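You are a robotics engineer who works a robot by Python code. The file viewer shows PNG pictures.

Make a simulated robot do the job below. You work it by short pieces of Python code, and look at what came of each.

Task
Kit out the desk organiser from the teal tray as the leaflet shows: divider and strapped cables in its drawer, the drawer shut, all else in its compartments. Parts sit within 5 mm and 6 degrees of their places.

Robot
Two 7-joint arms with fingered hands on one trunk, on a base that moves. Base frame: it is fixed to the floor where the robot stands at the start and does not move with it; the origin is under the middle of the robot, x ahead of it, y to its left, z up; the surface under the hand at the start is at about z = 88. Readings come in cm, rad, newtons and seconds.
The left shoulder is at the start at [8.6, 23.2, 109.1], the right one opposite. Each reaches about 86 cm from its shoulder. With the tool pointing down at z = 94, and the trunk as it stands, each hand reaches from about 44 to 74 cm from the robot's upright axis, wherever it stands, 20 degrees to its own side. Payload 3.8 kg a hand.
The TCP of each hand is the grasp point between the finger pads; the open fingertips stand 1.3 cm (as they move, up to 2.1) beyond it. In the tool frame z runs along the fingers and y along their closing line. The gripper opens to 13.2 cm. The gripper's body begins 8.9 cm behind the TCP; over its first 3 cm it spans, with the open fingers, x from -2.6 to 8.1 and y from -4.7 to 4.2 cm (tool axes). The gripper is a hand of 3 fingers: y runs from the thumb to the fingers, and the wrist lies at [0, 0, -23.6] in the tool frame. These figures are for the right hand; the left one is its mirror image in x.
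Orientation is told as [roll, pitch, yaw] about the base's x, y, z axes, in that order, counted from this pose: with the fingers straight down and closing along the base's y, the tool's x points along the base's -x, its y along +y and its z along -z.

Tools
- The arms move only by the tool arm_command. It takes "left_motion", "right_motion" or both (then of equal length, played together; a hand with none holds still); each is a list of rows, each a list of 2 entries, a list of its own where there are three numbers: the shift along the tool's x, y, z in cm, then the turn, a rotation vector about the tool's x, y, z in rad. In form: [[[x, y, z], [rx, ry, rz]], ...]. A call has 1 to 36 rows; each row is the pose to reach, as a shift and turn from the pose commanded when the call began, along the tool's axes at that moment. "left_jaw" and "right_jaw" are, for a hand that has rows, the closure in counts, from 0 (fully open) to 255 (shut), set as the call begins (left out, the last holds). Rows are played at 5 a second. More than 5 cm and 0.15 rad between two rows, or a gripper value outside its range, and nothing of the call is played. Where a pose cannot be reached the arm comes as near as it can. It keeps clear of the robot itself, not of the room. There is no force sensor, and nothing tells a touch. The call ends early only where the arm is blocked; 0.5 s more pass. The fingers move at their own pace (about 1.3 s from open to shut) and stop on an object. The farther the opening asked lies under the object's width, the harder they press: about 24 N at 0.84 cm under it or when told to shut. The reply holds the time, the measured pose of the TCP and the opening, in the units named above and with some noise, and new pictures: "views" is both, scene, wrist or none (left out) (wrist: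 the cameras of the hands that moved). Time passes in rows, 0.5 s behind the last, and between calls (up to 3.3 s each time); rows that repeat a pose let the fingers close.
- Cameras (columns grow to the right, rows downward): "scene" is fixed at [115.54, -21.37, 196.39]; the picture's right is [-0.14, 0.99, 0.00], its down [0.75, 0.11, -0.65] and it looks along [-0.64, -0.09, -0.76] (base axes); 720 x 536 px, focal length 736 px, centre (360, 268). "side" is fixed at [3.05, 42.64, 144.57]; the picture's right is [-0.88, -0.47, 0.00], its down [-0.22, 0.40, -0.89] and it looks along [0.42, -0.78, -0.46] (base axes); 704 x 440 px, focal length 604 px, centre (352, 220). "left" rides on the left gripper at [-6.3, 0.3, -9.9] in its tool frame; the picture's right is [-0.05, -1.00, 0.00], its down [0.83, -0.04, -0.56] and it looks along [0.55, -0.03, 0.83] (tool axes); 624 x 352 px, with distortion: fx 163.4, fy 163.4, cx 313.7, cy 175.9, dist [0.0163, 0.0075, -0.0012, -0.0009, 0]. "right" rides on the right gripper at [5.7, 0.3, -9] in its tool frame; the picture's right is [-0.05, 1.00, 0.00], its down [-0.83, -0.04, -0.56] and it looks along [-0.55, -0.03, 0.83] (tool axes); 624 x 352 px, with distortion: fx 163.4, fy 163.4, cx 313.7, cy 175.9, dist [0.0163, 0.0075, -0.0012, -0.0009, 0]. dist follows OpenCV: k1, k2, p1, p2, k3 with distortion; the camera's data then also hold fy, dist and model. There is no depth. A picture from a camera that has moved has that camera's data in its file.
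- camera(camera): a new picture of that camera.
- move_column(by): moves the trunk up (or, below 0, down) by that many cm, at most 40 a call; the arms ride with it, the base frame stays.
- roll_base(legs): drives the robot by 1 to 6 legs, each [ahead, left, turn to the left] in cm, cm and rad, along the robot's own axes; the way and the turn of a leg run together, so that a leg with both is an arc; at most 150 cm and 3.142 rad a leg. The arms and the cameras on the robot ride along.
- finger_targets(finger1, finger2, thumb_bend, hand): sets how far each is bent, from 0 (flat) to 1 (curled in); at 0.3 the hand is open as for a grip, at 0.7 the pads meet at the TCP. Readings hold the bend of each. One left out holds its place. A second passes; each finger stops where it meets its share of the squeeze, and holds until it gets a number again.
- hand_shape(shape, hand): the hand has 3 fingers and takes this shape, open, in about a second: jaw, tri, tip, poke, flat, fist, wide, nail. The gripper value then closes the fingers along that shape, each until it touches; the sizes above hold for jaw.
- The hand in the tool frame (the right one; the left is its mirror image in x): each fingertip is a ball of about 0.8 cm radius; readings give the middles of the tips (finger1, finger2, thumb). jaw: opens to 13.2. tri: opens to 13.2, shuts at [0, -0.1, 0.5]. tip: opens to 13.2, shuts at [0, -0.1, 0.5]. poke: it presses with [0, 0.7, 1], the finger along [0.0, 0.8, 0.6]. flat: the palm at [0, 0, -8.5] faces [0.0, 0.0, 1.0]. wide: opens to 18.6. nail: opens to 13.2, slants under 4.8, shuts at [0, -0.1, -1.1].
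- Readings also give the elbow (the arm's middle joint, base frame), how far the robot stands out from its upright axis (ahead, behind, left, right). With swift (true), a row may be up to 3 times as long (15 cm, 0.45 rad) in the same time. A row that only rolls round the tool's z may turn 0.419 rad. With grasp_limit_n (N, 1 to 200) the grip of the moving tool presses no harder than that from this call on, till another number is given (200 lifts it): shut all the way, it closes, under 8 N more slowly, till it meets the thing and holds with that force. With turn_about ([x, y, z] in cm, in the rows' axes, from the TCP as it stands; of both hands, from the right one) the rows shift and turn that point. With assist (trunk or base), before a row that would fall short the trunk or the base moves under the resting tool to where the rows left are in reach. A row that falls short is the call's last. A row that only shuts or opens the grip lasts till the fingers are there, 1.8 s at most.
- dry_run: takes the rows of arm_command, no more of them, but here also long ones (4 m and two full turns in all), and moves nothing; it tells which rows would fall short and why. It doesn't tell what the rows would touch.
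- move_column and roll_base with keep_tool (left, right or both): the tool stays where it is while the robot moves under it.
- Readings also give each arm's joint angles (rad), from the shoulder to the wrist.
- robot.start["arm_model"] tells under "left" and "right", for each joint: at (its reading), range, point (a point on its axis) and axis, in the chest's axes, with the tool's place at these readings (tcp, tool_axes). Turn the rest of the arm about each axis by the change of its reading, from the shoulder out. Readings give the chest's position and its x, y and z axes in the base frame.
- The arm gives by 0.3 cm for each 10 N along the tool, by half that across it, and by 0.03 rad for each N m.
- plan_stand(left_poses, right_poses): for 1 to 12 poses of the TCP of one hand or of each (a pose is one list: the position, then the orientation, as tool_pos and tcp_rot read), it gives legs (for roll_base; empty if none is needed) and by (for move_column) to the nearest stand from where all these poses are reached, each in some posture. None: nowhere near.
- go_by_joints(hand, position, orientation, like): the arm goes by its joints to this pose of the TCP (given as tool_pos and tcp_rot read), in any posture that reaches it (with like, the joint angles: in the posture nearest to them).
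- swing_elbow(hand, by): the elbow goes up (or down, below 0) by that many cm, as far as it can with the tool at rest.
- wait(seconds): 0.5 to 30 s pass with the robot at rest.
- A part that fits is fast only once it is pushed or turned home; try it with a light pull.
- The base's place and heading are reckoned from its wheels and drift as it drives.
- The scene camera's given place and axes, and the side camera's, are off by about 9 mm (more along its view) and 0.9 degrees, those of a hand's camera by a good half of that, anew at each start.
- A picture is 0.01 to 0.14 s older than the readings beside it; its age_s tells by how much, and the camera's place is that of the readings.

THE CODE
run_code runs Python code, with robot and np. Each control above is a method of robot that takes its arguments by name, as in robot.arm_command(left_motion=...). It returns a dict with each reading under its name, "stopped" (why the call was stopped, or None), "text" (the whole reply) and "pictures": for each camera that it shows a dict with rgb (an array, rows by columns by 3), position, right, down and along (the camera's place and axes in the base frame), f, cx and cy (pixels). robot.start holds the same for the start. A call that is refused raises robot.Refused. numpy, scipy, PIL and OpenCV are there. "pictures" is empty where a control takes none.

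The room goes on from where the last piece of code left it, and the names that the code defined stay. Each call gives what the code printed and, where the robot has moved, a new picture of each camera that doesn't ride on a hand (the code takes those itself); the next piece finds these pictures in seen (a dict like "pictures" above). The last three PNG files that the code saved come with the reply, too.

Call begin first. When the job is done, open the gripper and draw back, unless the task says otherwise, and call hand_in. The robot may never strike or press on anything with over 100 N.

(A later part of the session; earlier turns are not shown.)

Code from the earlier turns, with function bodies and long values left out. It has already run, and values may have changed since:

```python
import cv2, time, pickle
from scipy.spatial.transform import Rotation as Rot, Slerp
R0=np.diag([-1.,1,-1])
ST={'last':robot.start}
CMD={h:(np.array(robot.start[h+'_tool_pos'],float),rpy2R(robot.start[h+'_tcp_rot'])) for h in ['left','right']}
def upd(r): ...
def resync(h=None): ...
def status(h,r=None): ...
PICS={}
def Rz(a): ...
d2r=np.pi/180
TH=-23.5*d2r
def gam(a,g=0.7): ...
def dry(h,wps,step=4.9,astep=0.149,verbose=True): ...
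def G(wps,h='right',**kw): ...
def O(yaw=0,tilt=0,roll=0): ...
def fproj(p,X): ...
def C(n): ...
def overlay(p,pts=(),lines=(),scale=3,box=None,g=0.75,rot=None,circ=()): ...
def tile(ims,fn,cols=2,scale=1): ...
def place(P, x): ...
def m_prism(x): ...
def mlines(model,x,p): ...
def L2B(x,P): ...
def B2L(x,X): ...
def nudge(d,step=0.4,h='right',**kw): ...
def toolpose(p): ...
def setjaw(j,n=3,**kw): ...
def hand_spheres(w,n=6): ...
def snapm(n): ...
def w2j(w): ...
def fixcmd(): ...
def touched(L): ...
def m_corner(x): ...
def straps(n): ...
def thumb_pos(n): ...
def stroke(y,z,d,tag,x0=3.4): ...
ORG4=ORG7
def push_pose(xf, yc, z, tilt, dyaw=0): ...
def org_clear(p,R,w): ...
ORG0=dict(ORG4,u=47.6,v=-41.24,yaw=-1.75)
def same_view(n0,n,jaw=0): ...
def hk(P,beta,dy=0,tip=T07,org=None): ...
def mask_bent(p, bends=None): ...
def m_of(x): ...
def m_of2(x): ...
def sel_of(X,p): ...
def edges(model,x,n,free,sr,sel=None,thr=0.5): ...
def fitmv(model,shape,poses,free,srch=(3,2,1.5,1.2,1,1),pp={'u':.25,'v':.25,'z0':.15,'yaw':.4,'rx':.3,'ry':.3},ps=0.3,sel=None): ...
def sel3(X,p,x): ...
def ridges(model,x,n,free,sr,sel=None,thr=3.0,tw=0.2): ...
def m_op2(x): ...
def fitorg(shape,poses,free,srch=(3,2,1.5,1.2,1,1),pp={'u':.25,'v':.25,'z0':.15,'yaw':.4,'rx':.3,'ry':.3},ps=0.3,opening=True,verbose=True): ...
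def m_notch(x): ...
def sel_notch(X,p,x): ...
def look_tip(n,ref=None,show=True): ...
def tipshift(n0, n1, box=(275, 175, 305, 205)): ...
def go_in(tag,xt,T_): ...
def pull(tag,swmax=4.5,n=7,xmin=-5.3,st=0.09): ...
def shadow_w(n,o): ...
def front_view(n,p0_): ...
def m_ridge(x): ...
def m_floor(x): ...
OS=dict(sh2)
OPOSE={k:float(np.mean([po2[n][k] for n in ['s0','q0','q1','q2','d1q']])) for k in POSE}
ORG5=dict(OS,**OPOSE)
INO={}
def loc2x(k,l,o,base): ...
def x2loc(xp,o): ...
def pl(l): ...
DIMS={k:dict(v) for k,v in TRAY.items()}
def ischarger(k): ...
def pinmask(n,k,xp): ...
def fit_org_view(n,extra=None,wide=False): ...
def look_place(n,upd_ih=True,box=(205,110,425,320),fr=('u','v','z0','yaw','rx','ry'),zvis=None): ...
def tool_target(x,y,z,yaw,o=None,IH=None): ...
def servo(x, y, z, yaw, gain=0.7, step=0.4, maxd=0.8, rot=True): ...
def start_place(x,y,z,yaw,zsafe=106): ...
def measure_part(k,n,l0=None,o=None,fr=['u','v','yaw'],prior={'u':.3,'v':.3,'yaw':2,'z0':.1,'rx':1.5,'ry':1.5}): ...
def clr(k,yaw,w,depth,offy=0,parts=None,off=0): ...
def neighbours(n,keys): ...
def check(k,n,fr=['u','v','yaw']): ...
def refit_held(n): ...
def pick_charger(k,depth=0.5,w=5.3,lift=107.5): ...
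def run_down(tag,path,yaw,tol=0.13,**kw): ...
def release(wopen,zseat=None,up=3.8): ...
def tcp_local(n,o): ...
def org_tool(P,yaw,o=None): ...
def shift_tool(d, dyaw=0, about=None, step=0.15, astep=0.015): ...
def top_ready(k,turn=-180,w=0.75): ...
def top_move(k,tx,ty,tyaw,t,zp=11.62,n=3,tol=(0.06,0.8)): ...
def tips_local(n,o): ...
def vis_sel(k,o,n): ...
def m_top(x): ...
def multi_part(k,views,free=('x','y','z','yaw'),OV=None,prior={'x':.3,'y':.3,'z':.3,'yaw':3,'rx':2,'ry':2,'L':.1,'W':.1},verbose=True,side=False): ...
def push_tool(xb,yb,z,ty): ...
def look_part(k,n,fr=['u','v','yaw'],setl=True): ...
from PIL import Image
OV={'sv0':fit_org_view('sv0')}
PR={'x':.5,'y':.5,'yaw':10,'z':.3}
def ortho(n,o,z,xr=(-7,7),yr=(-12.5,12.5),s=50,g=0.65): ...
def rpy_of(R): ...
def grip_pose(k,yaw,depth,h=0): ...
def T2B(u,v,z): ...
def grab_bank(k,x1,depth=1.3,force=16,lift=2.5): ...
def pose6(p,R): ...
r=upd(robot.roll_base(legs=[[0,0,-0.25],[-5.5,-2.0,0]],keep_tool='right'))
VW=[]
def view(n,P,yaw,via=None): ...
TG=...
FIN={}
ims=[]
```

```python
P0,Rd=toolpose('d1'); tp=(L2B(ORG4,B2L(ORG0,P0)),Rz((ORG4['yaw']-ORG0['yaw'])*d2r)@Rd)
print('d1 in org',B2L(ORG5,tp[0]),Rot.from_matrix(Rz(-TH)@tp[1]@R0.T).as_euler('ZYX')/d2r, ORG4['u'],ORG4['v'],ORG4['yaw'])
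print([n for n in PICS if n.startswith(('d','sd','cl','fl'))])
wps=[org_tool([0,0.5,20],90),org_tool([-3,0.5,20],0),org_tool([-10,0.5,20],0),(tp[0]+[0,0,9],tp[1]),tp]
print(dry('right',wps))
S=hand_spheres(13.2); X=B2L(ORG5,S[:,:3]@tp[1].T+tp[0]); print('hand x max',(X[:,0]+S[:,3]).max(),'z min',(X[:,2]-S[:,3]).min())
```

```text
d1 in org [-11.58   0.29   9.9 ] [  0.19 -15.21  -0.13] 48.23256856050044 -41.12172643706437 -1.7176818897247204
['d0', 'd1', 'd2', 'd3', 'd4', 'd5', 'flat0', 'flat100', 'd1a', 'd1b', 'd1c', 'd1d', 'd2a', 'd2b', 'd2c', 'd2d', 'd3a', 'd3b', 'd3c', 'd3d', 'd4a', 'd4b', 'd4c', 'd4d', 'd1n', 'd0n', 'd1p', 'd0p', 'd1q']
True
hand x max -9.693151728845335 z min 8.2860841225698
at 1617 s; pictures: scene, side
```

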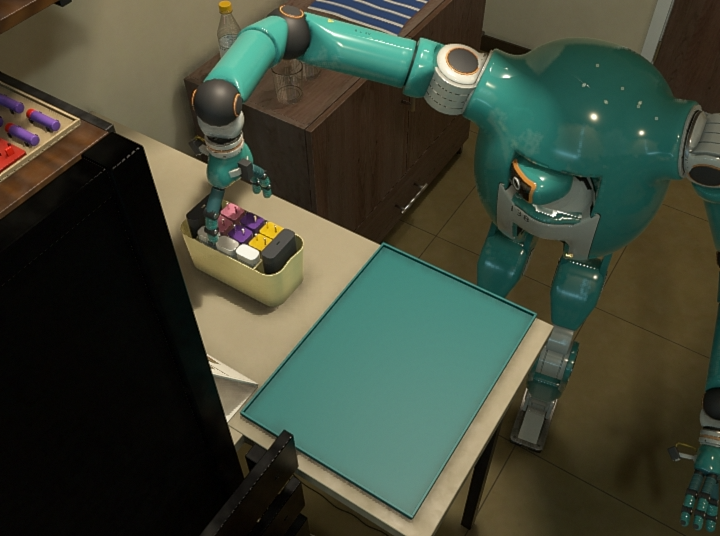

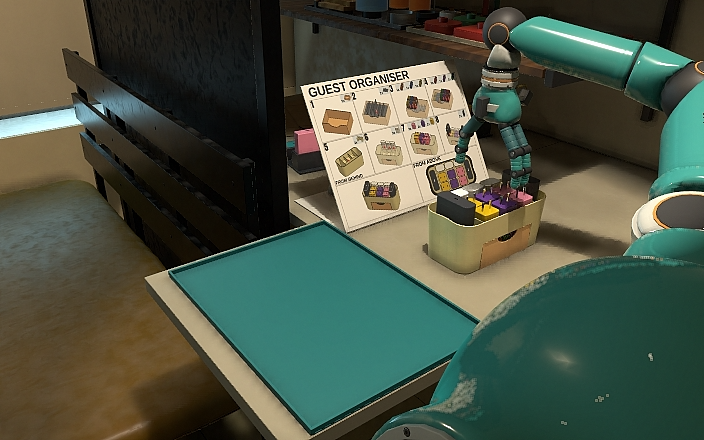

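```python
G(wps,step=1.5,astep=0.1,jaw=0,quiet=True); fixcmd(); snapm('d1z'); print(status('right'))
def front_fit(n,p0_):
    _,po=fitorg(OS,{n:p0_},[],srch=(3,2,1.5,1.2,1),verbose=False,opening=False,pp={'u':.3,'v':.3,'z0':.15,'yaw':.5,'rx':1,'ry':1.5}); return {**OS,**po[n]}
p0=dict(OPOSE,u=ORG0['u'],v=ORG0['v'],yaw=ORG0['yaw'])
oz=fit_org_view('d1z',wide=True); oq=front_fit('d1q',dict(OPOSE)); o0=front_fit('d1',p0)
print('shadow now',shadow_w('d1z',oz),'after easing',shadow_w('d1q',oq),'start',shadow_w('d1',o0))
tile([overlay(C(n),lines=[],scale=4,box=(200,120,430,260),g=0.65) for n in ['d1','d1q','d1z']],'a.png',cols=2)
```

```text
right t=1624.9 pos [ 17.53 -51.84  97.88] err [ 0.03 -0.13  0.03] rot_err [0.005, 0.002, 0.003] w 13.18 q [1.799, 2.241, -1.487, 2.229, 1.742, -1.196, -1.108] elb [-17.95, -46.86, 123.92] stopped None
shadow now 4.6 after easing 4.88 start 4.96
at 1625 s; pictures: scene, side, a.png
```

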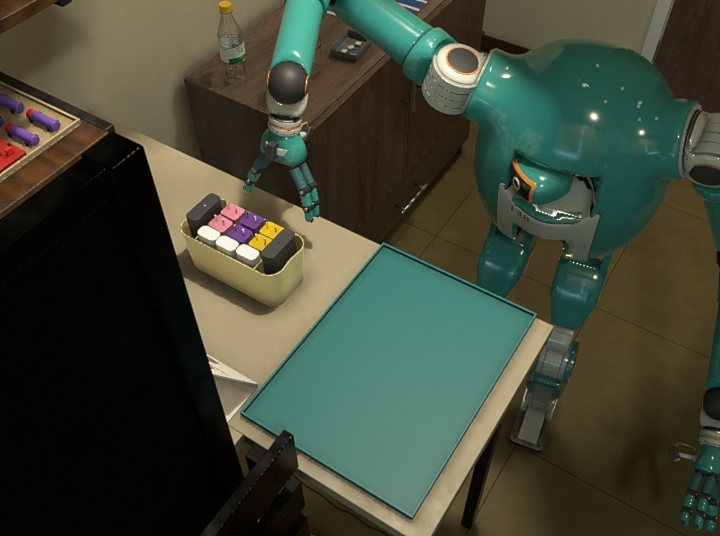

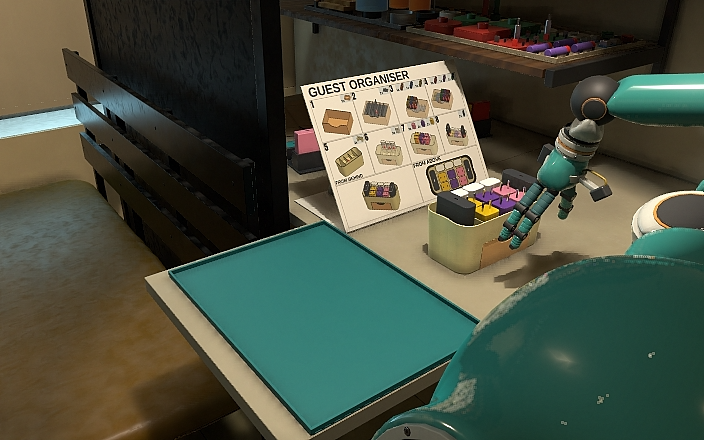

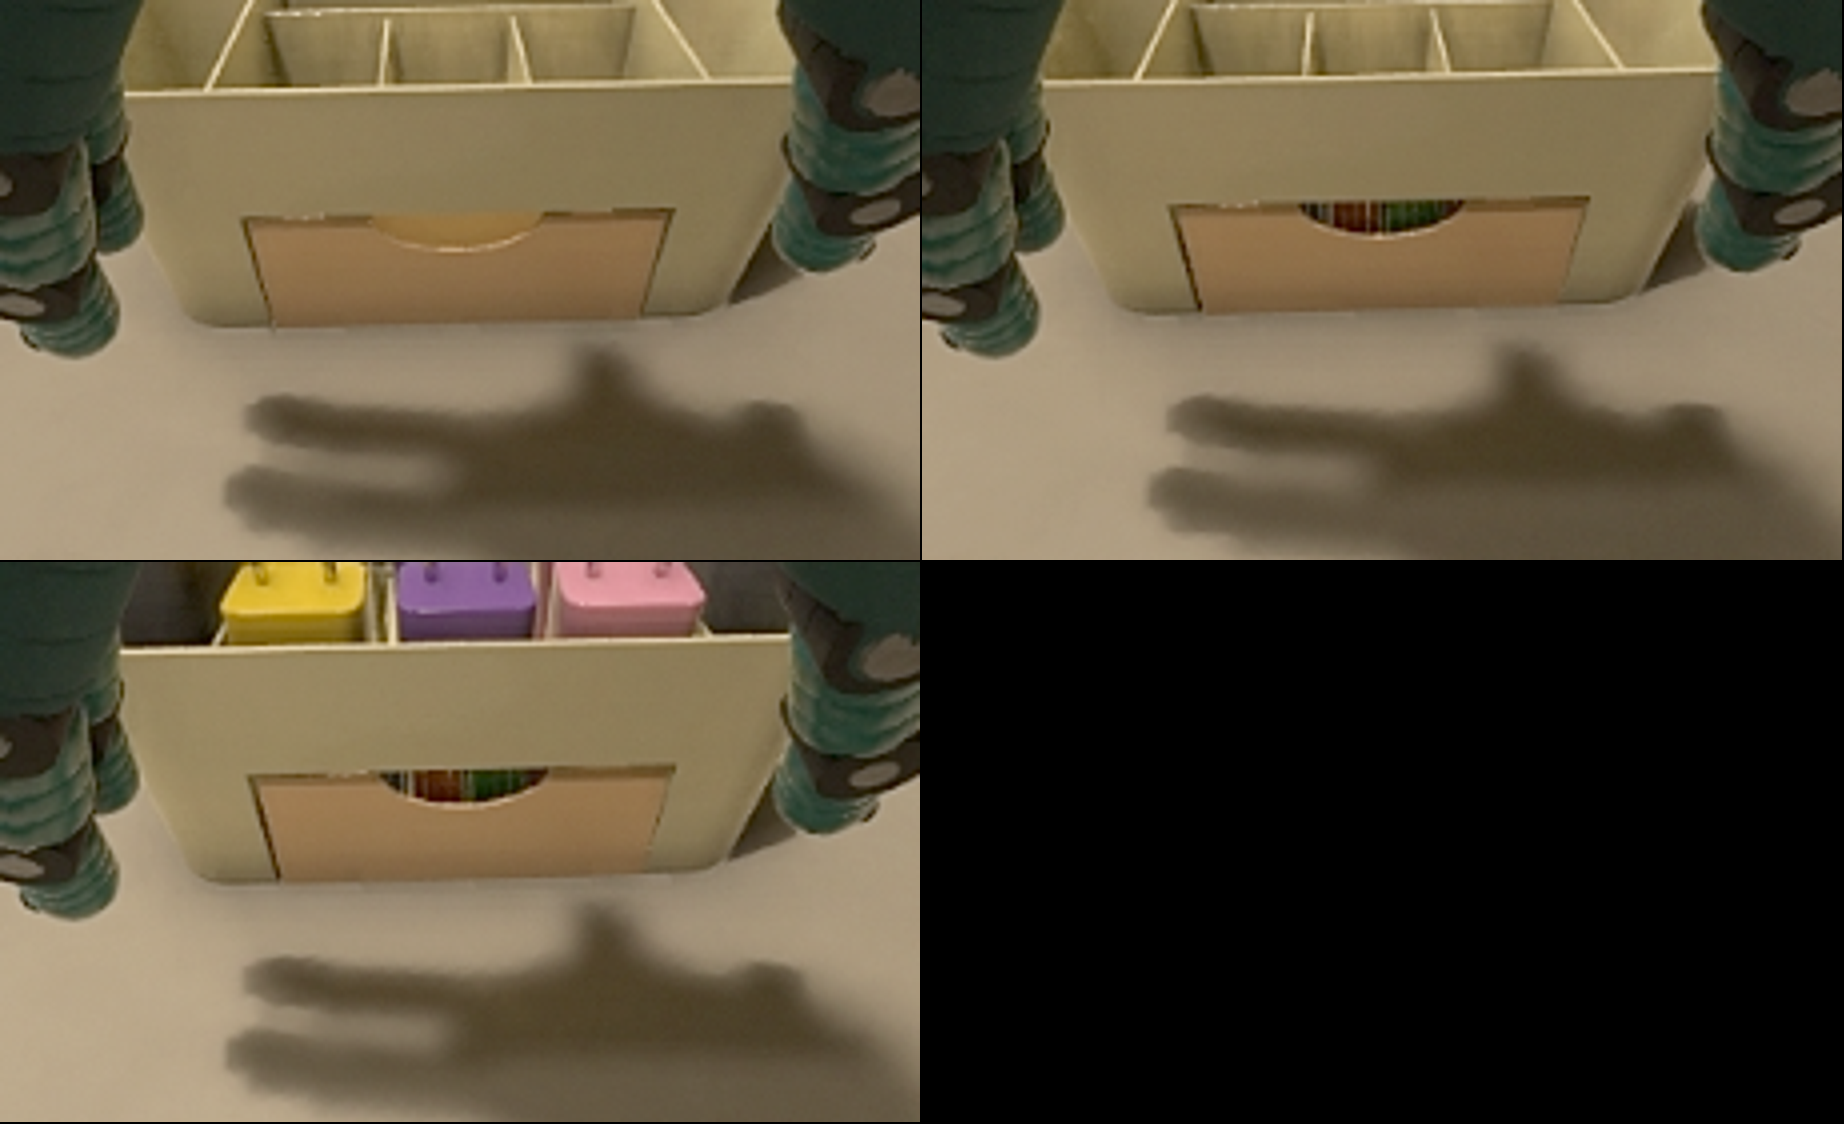

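```python
def up(n): return np.array(overlay(C(n),lines=[],scale=4,box=(200,120,430,260),g=1.0)).astype(np.float32)
A={n:up(n) for n in ['d1','d1q','d1z']}
ref=A['d1']; m=np.zeros(ref.shape[:2],np.uint8)
cv2.fillPoly(m,[np.array([[150,93],[770,78],[755,260],[720,335],[185,345]],np.int32)],1)   # body front
cv2.fillPoly(m,[np.array([[250,221],[668,212],[634,345],[282,345]],np.int32)],0)            # not the drawer
out={}
for n in ['d1q','d1z']:
    W=np.eye(2,3,dtype=np.float32); W[:,2]=(6,-11) if n=='d1q' else (5,-4)
    g0=ref.mean(2); g1=A[n].mean(2)
    def res(p):
        M=np.array([[1+p[2]/400,p[3]/400,p[0]],[p[4]/400,1+p[5]/400,p[1]]]); M[:,2]-=(M[:,:2]-np.eye(2))@[460,200]
        w=cv2.warpAffine(g1,M,ref.shape[1::-1],flags=cv2.INTER_CUBIC|cv2.WARP_INVERSE_MAP); return (w*p[6]+p[7]-g0)[m>0][::3],M
    from scipy.optimize import least_squares
    s=least_squares(lambda p:res(p)[0],[W[0,2],W[1,2],0,0,0,0,1,0],diff_step=None,x_scale=1,jac=lambda p:np.array([(res(p+d)[0]-res(p-d)[0])/(2*d.sum()) for d in np.diag([.4,.4,.4,.4,.4,.4,.01,.5])]).T,loss='soft_l1',f_scale=4)
    M=res(s.x)[1]; out[n]=cv2.warpAffine(A[n],M,ref.shape[1::-1],flags=cv2.INTER_CUBIC|cv2.WARP_INVERSE_MAP); print(n,s.x.round(2))
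out['d1']=ref
for n in ['d1','d1q','d1z']:
    im=out[n]; rg=im[...,0]-im[...,1]
    pr=rg[:,570:630].mean(1); d=np.gradient(cv2.GaussianBlur(pr[:,None],(1,0),sigmaX=0,sigmaY=2)[:,0])
    top=200+np.argmax(d[200:235]); bot=300+np.argmin(d[300:340])
    notch=235+np.argmax(im[235:262,450:470].mean((1,2)))
    print(n,'drawer top',top,'bottom',bot,'notch',notch)
tile([Image.fromarray(gam(np.clip(out[n][170:350,200:720],0,255).astype(np.uint8),0.65)).resize((1300,450),Image.LANCZOS) for n in ['d1','d1q','d1z']],'a.png',cols=1)
```

```text
d1q [  1.62 -11.94 -10.09 -11.22   0.07  -3.91   0.96   4.15]
d1z [ 3.82 -5.6  -4.41  0.38 -0.06 -4.1   0.92 -1.21]
d1 drawer top 212 bottom 318 notch 249
d1q drawer top 222 bottom 319 notch 250
d1z drawer top 224 bottom 319 notch 251
at 1625 s; pictures: a.png
```

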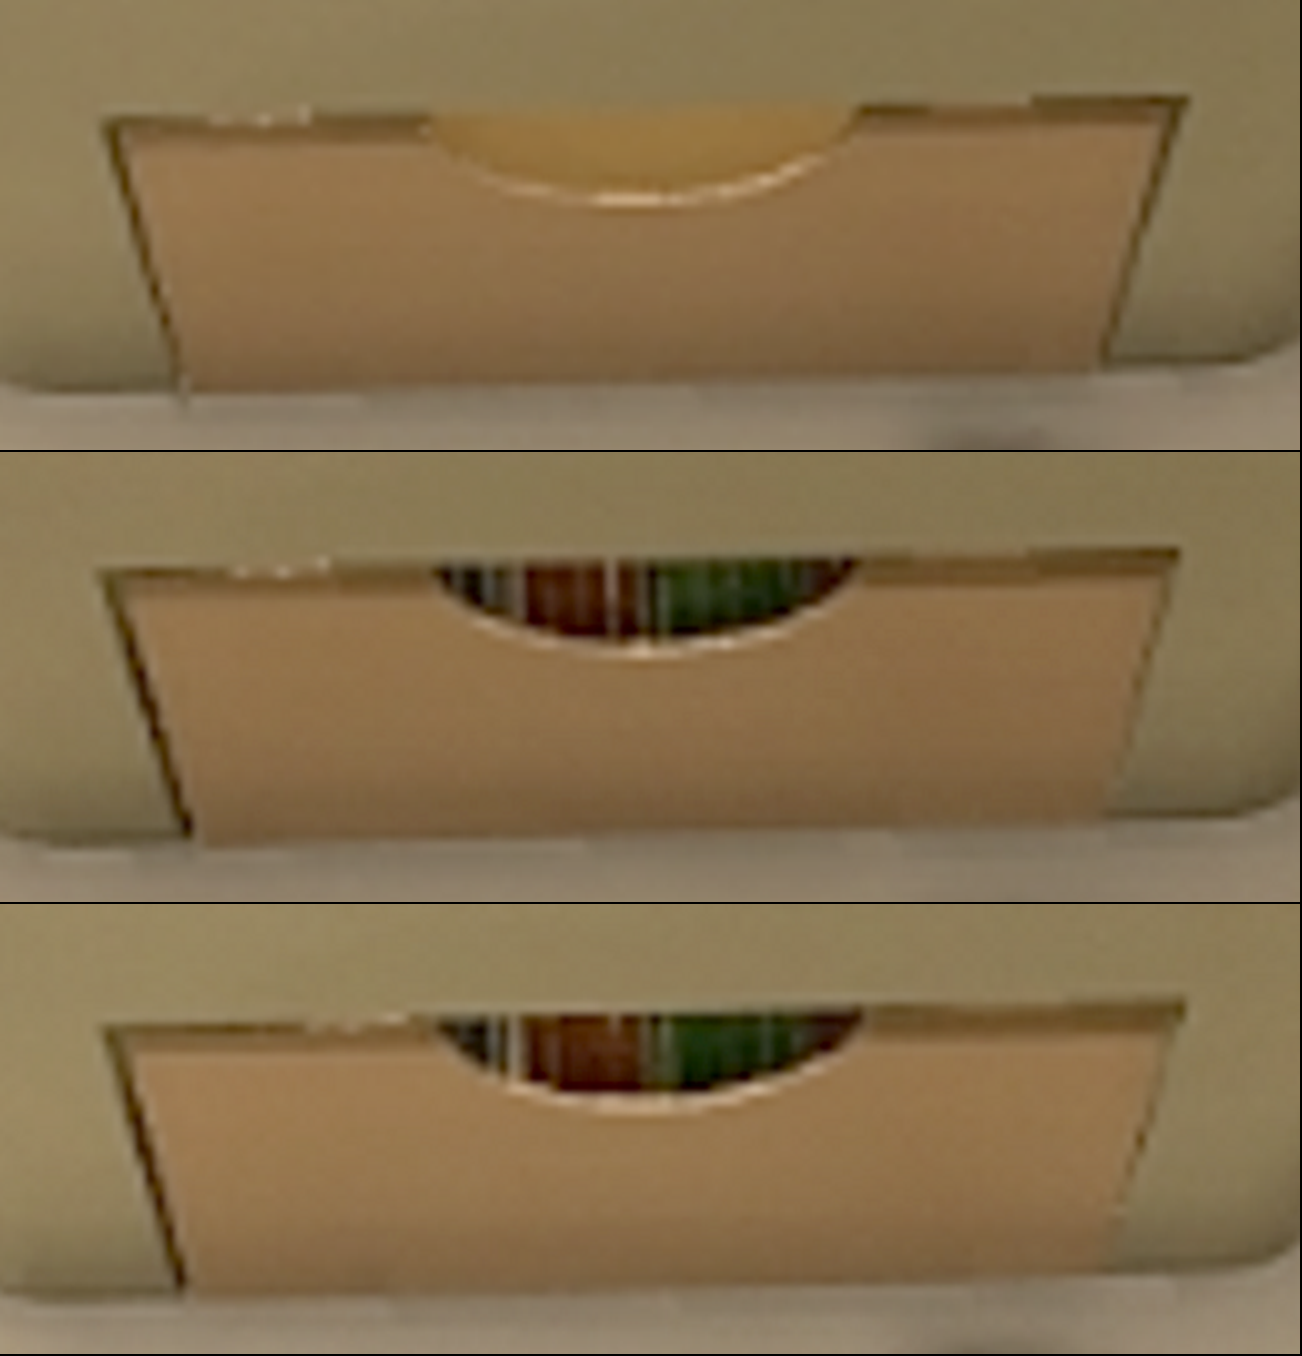

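```python
pc,Rc=CMD['right']
G([(pc+[0,0,10],Rc),(T2B(36,-22,112),O(0,10))],step=2,astep=0.1,jaw=0,quiet=True); upd(robot.wait(seconds=2)); print(status('right'))
s=robot.camera(camera='scene')['pictures']['scene']['rgb']; sd=robot.camera(camera='side')['pictures']['side']['rgb']
s0=robot.start['pictures']['scene']['rgb']; sd0=robot.start['pictures']['side']['rgb']
Image.fromarray(np.hstack([s0,s])).save('a.png'); Image.fromarray(np.hstack([sd0,sd])).save('b.png')
Image.fromarray(s[170:330,160:330]).resize((1020,960),Image.LANCZOS).save('c.png')
```

```text
right t=1630.4 pos [ 24.28 -34.69 111.86] err [ 0.04 -0.16 -0.14] rot_err [0.0, -0.004, -0.0] w 13.18 q [2.068, 1.695, -1.047, 2.211, 2.032, -1.763, -0.429] elb [-1.67, -50.97, 125.58] stopped None
at 1630 s; pictures: scene, side, a.png, b.png, c.png
```

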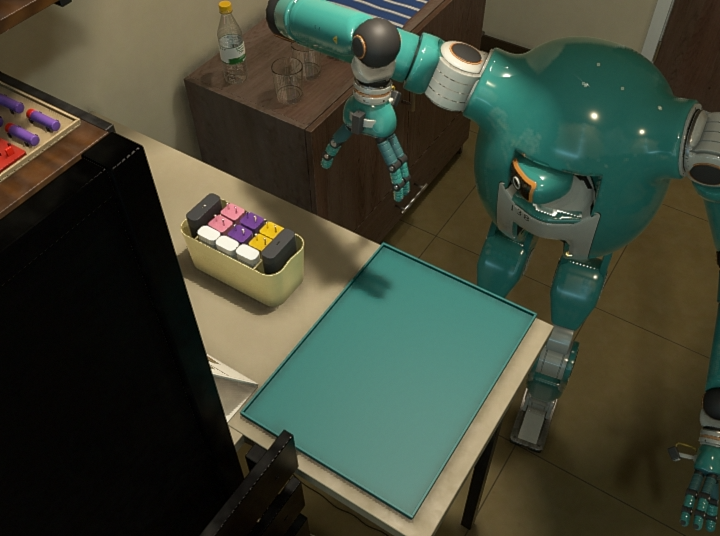

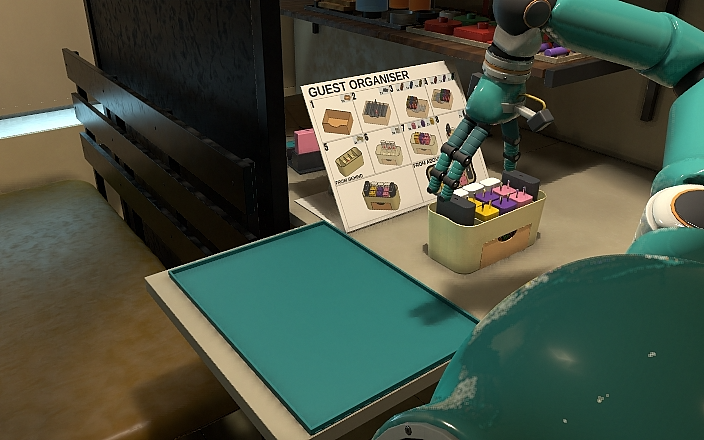

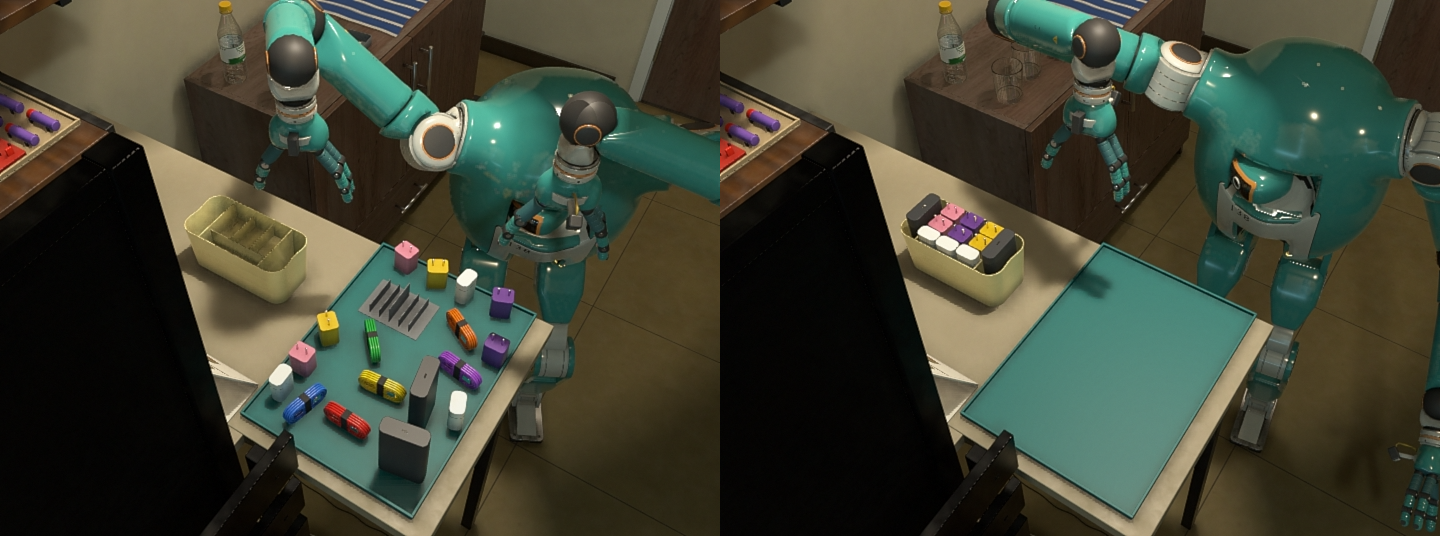

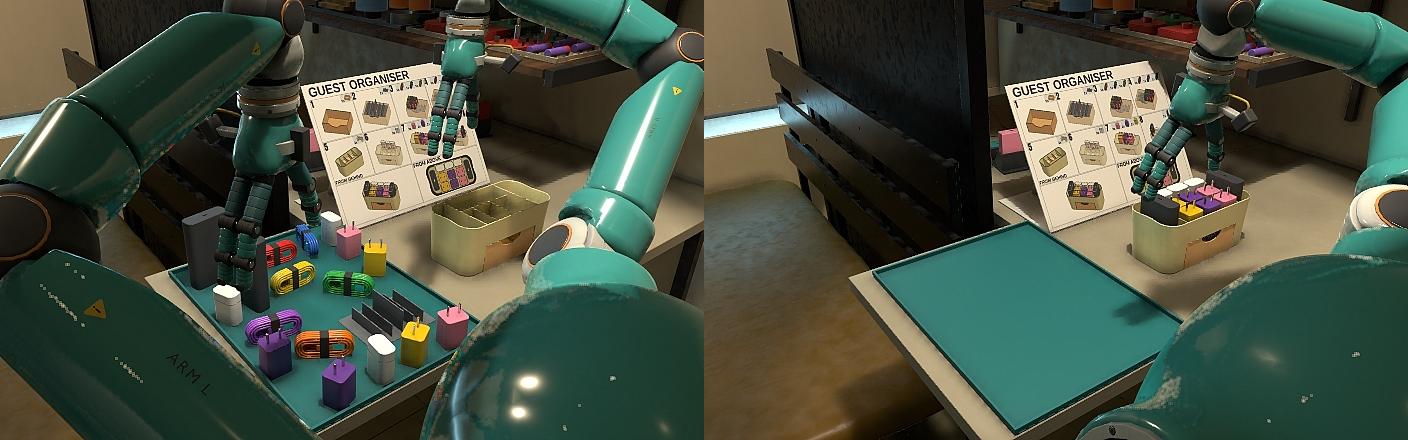

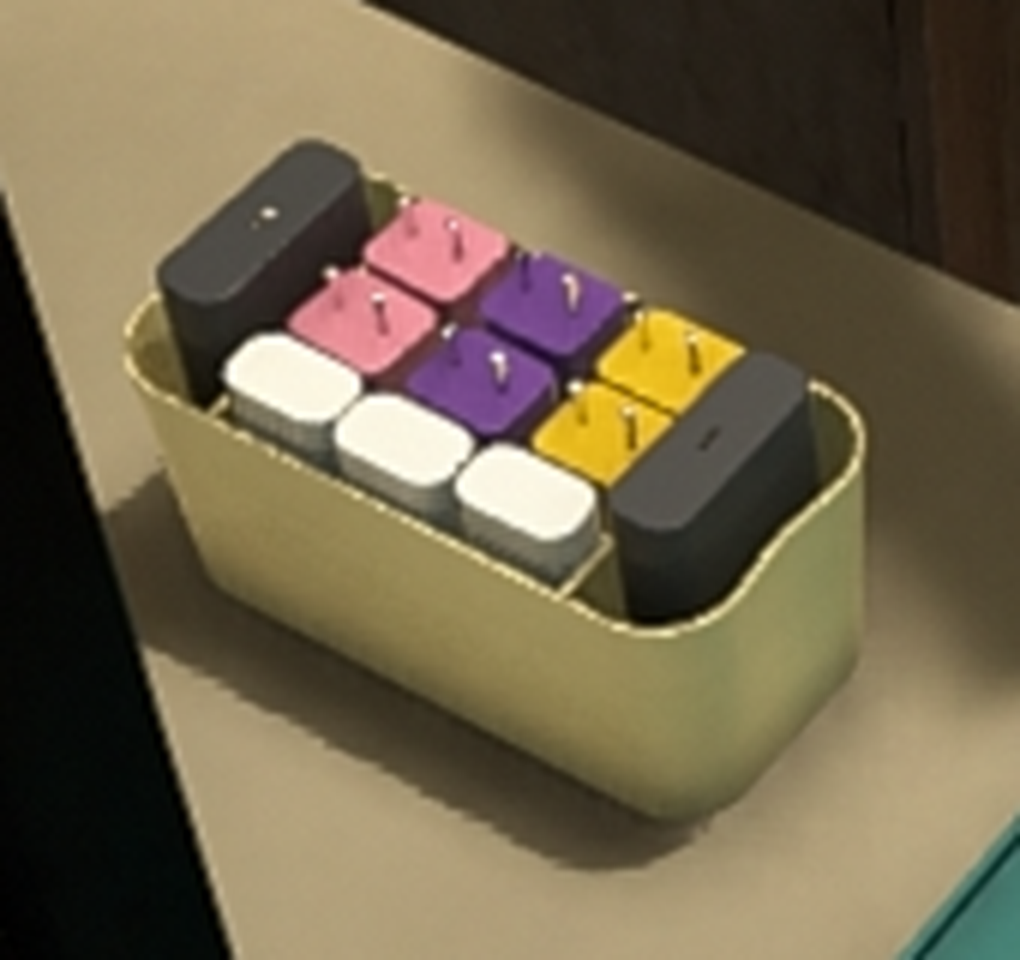

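Request:
hand_in()

```text
Handed in.
```

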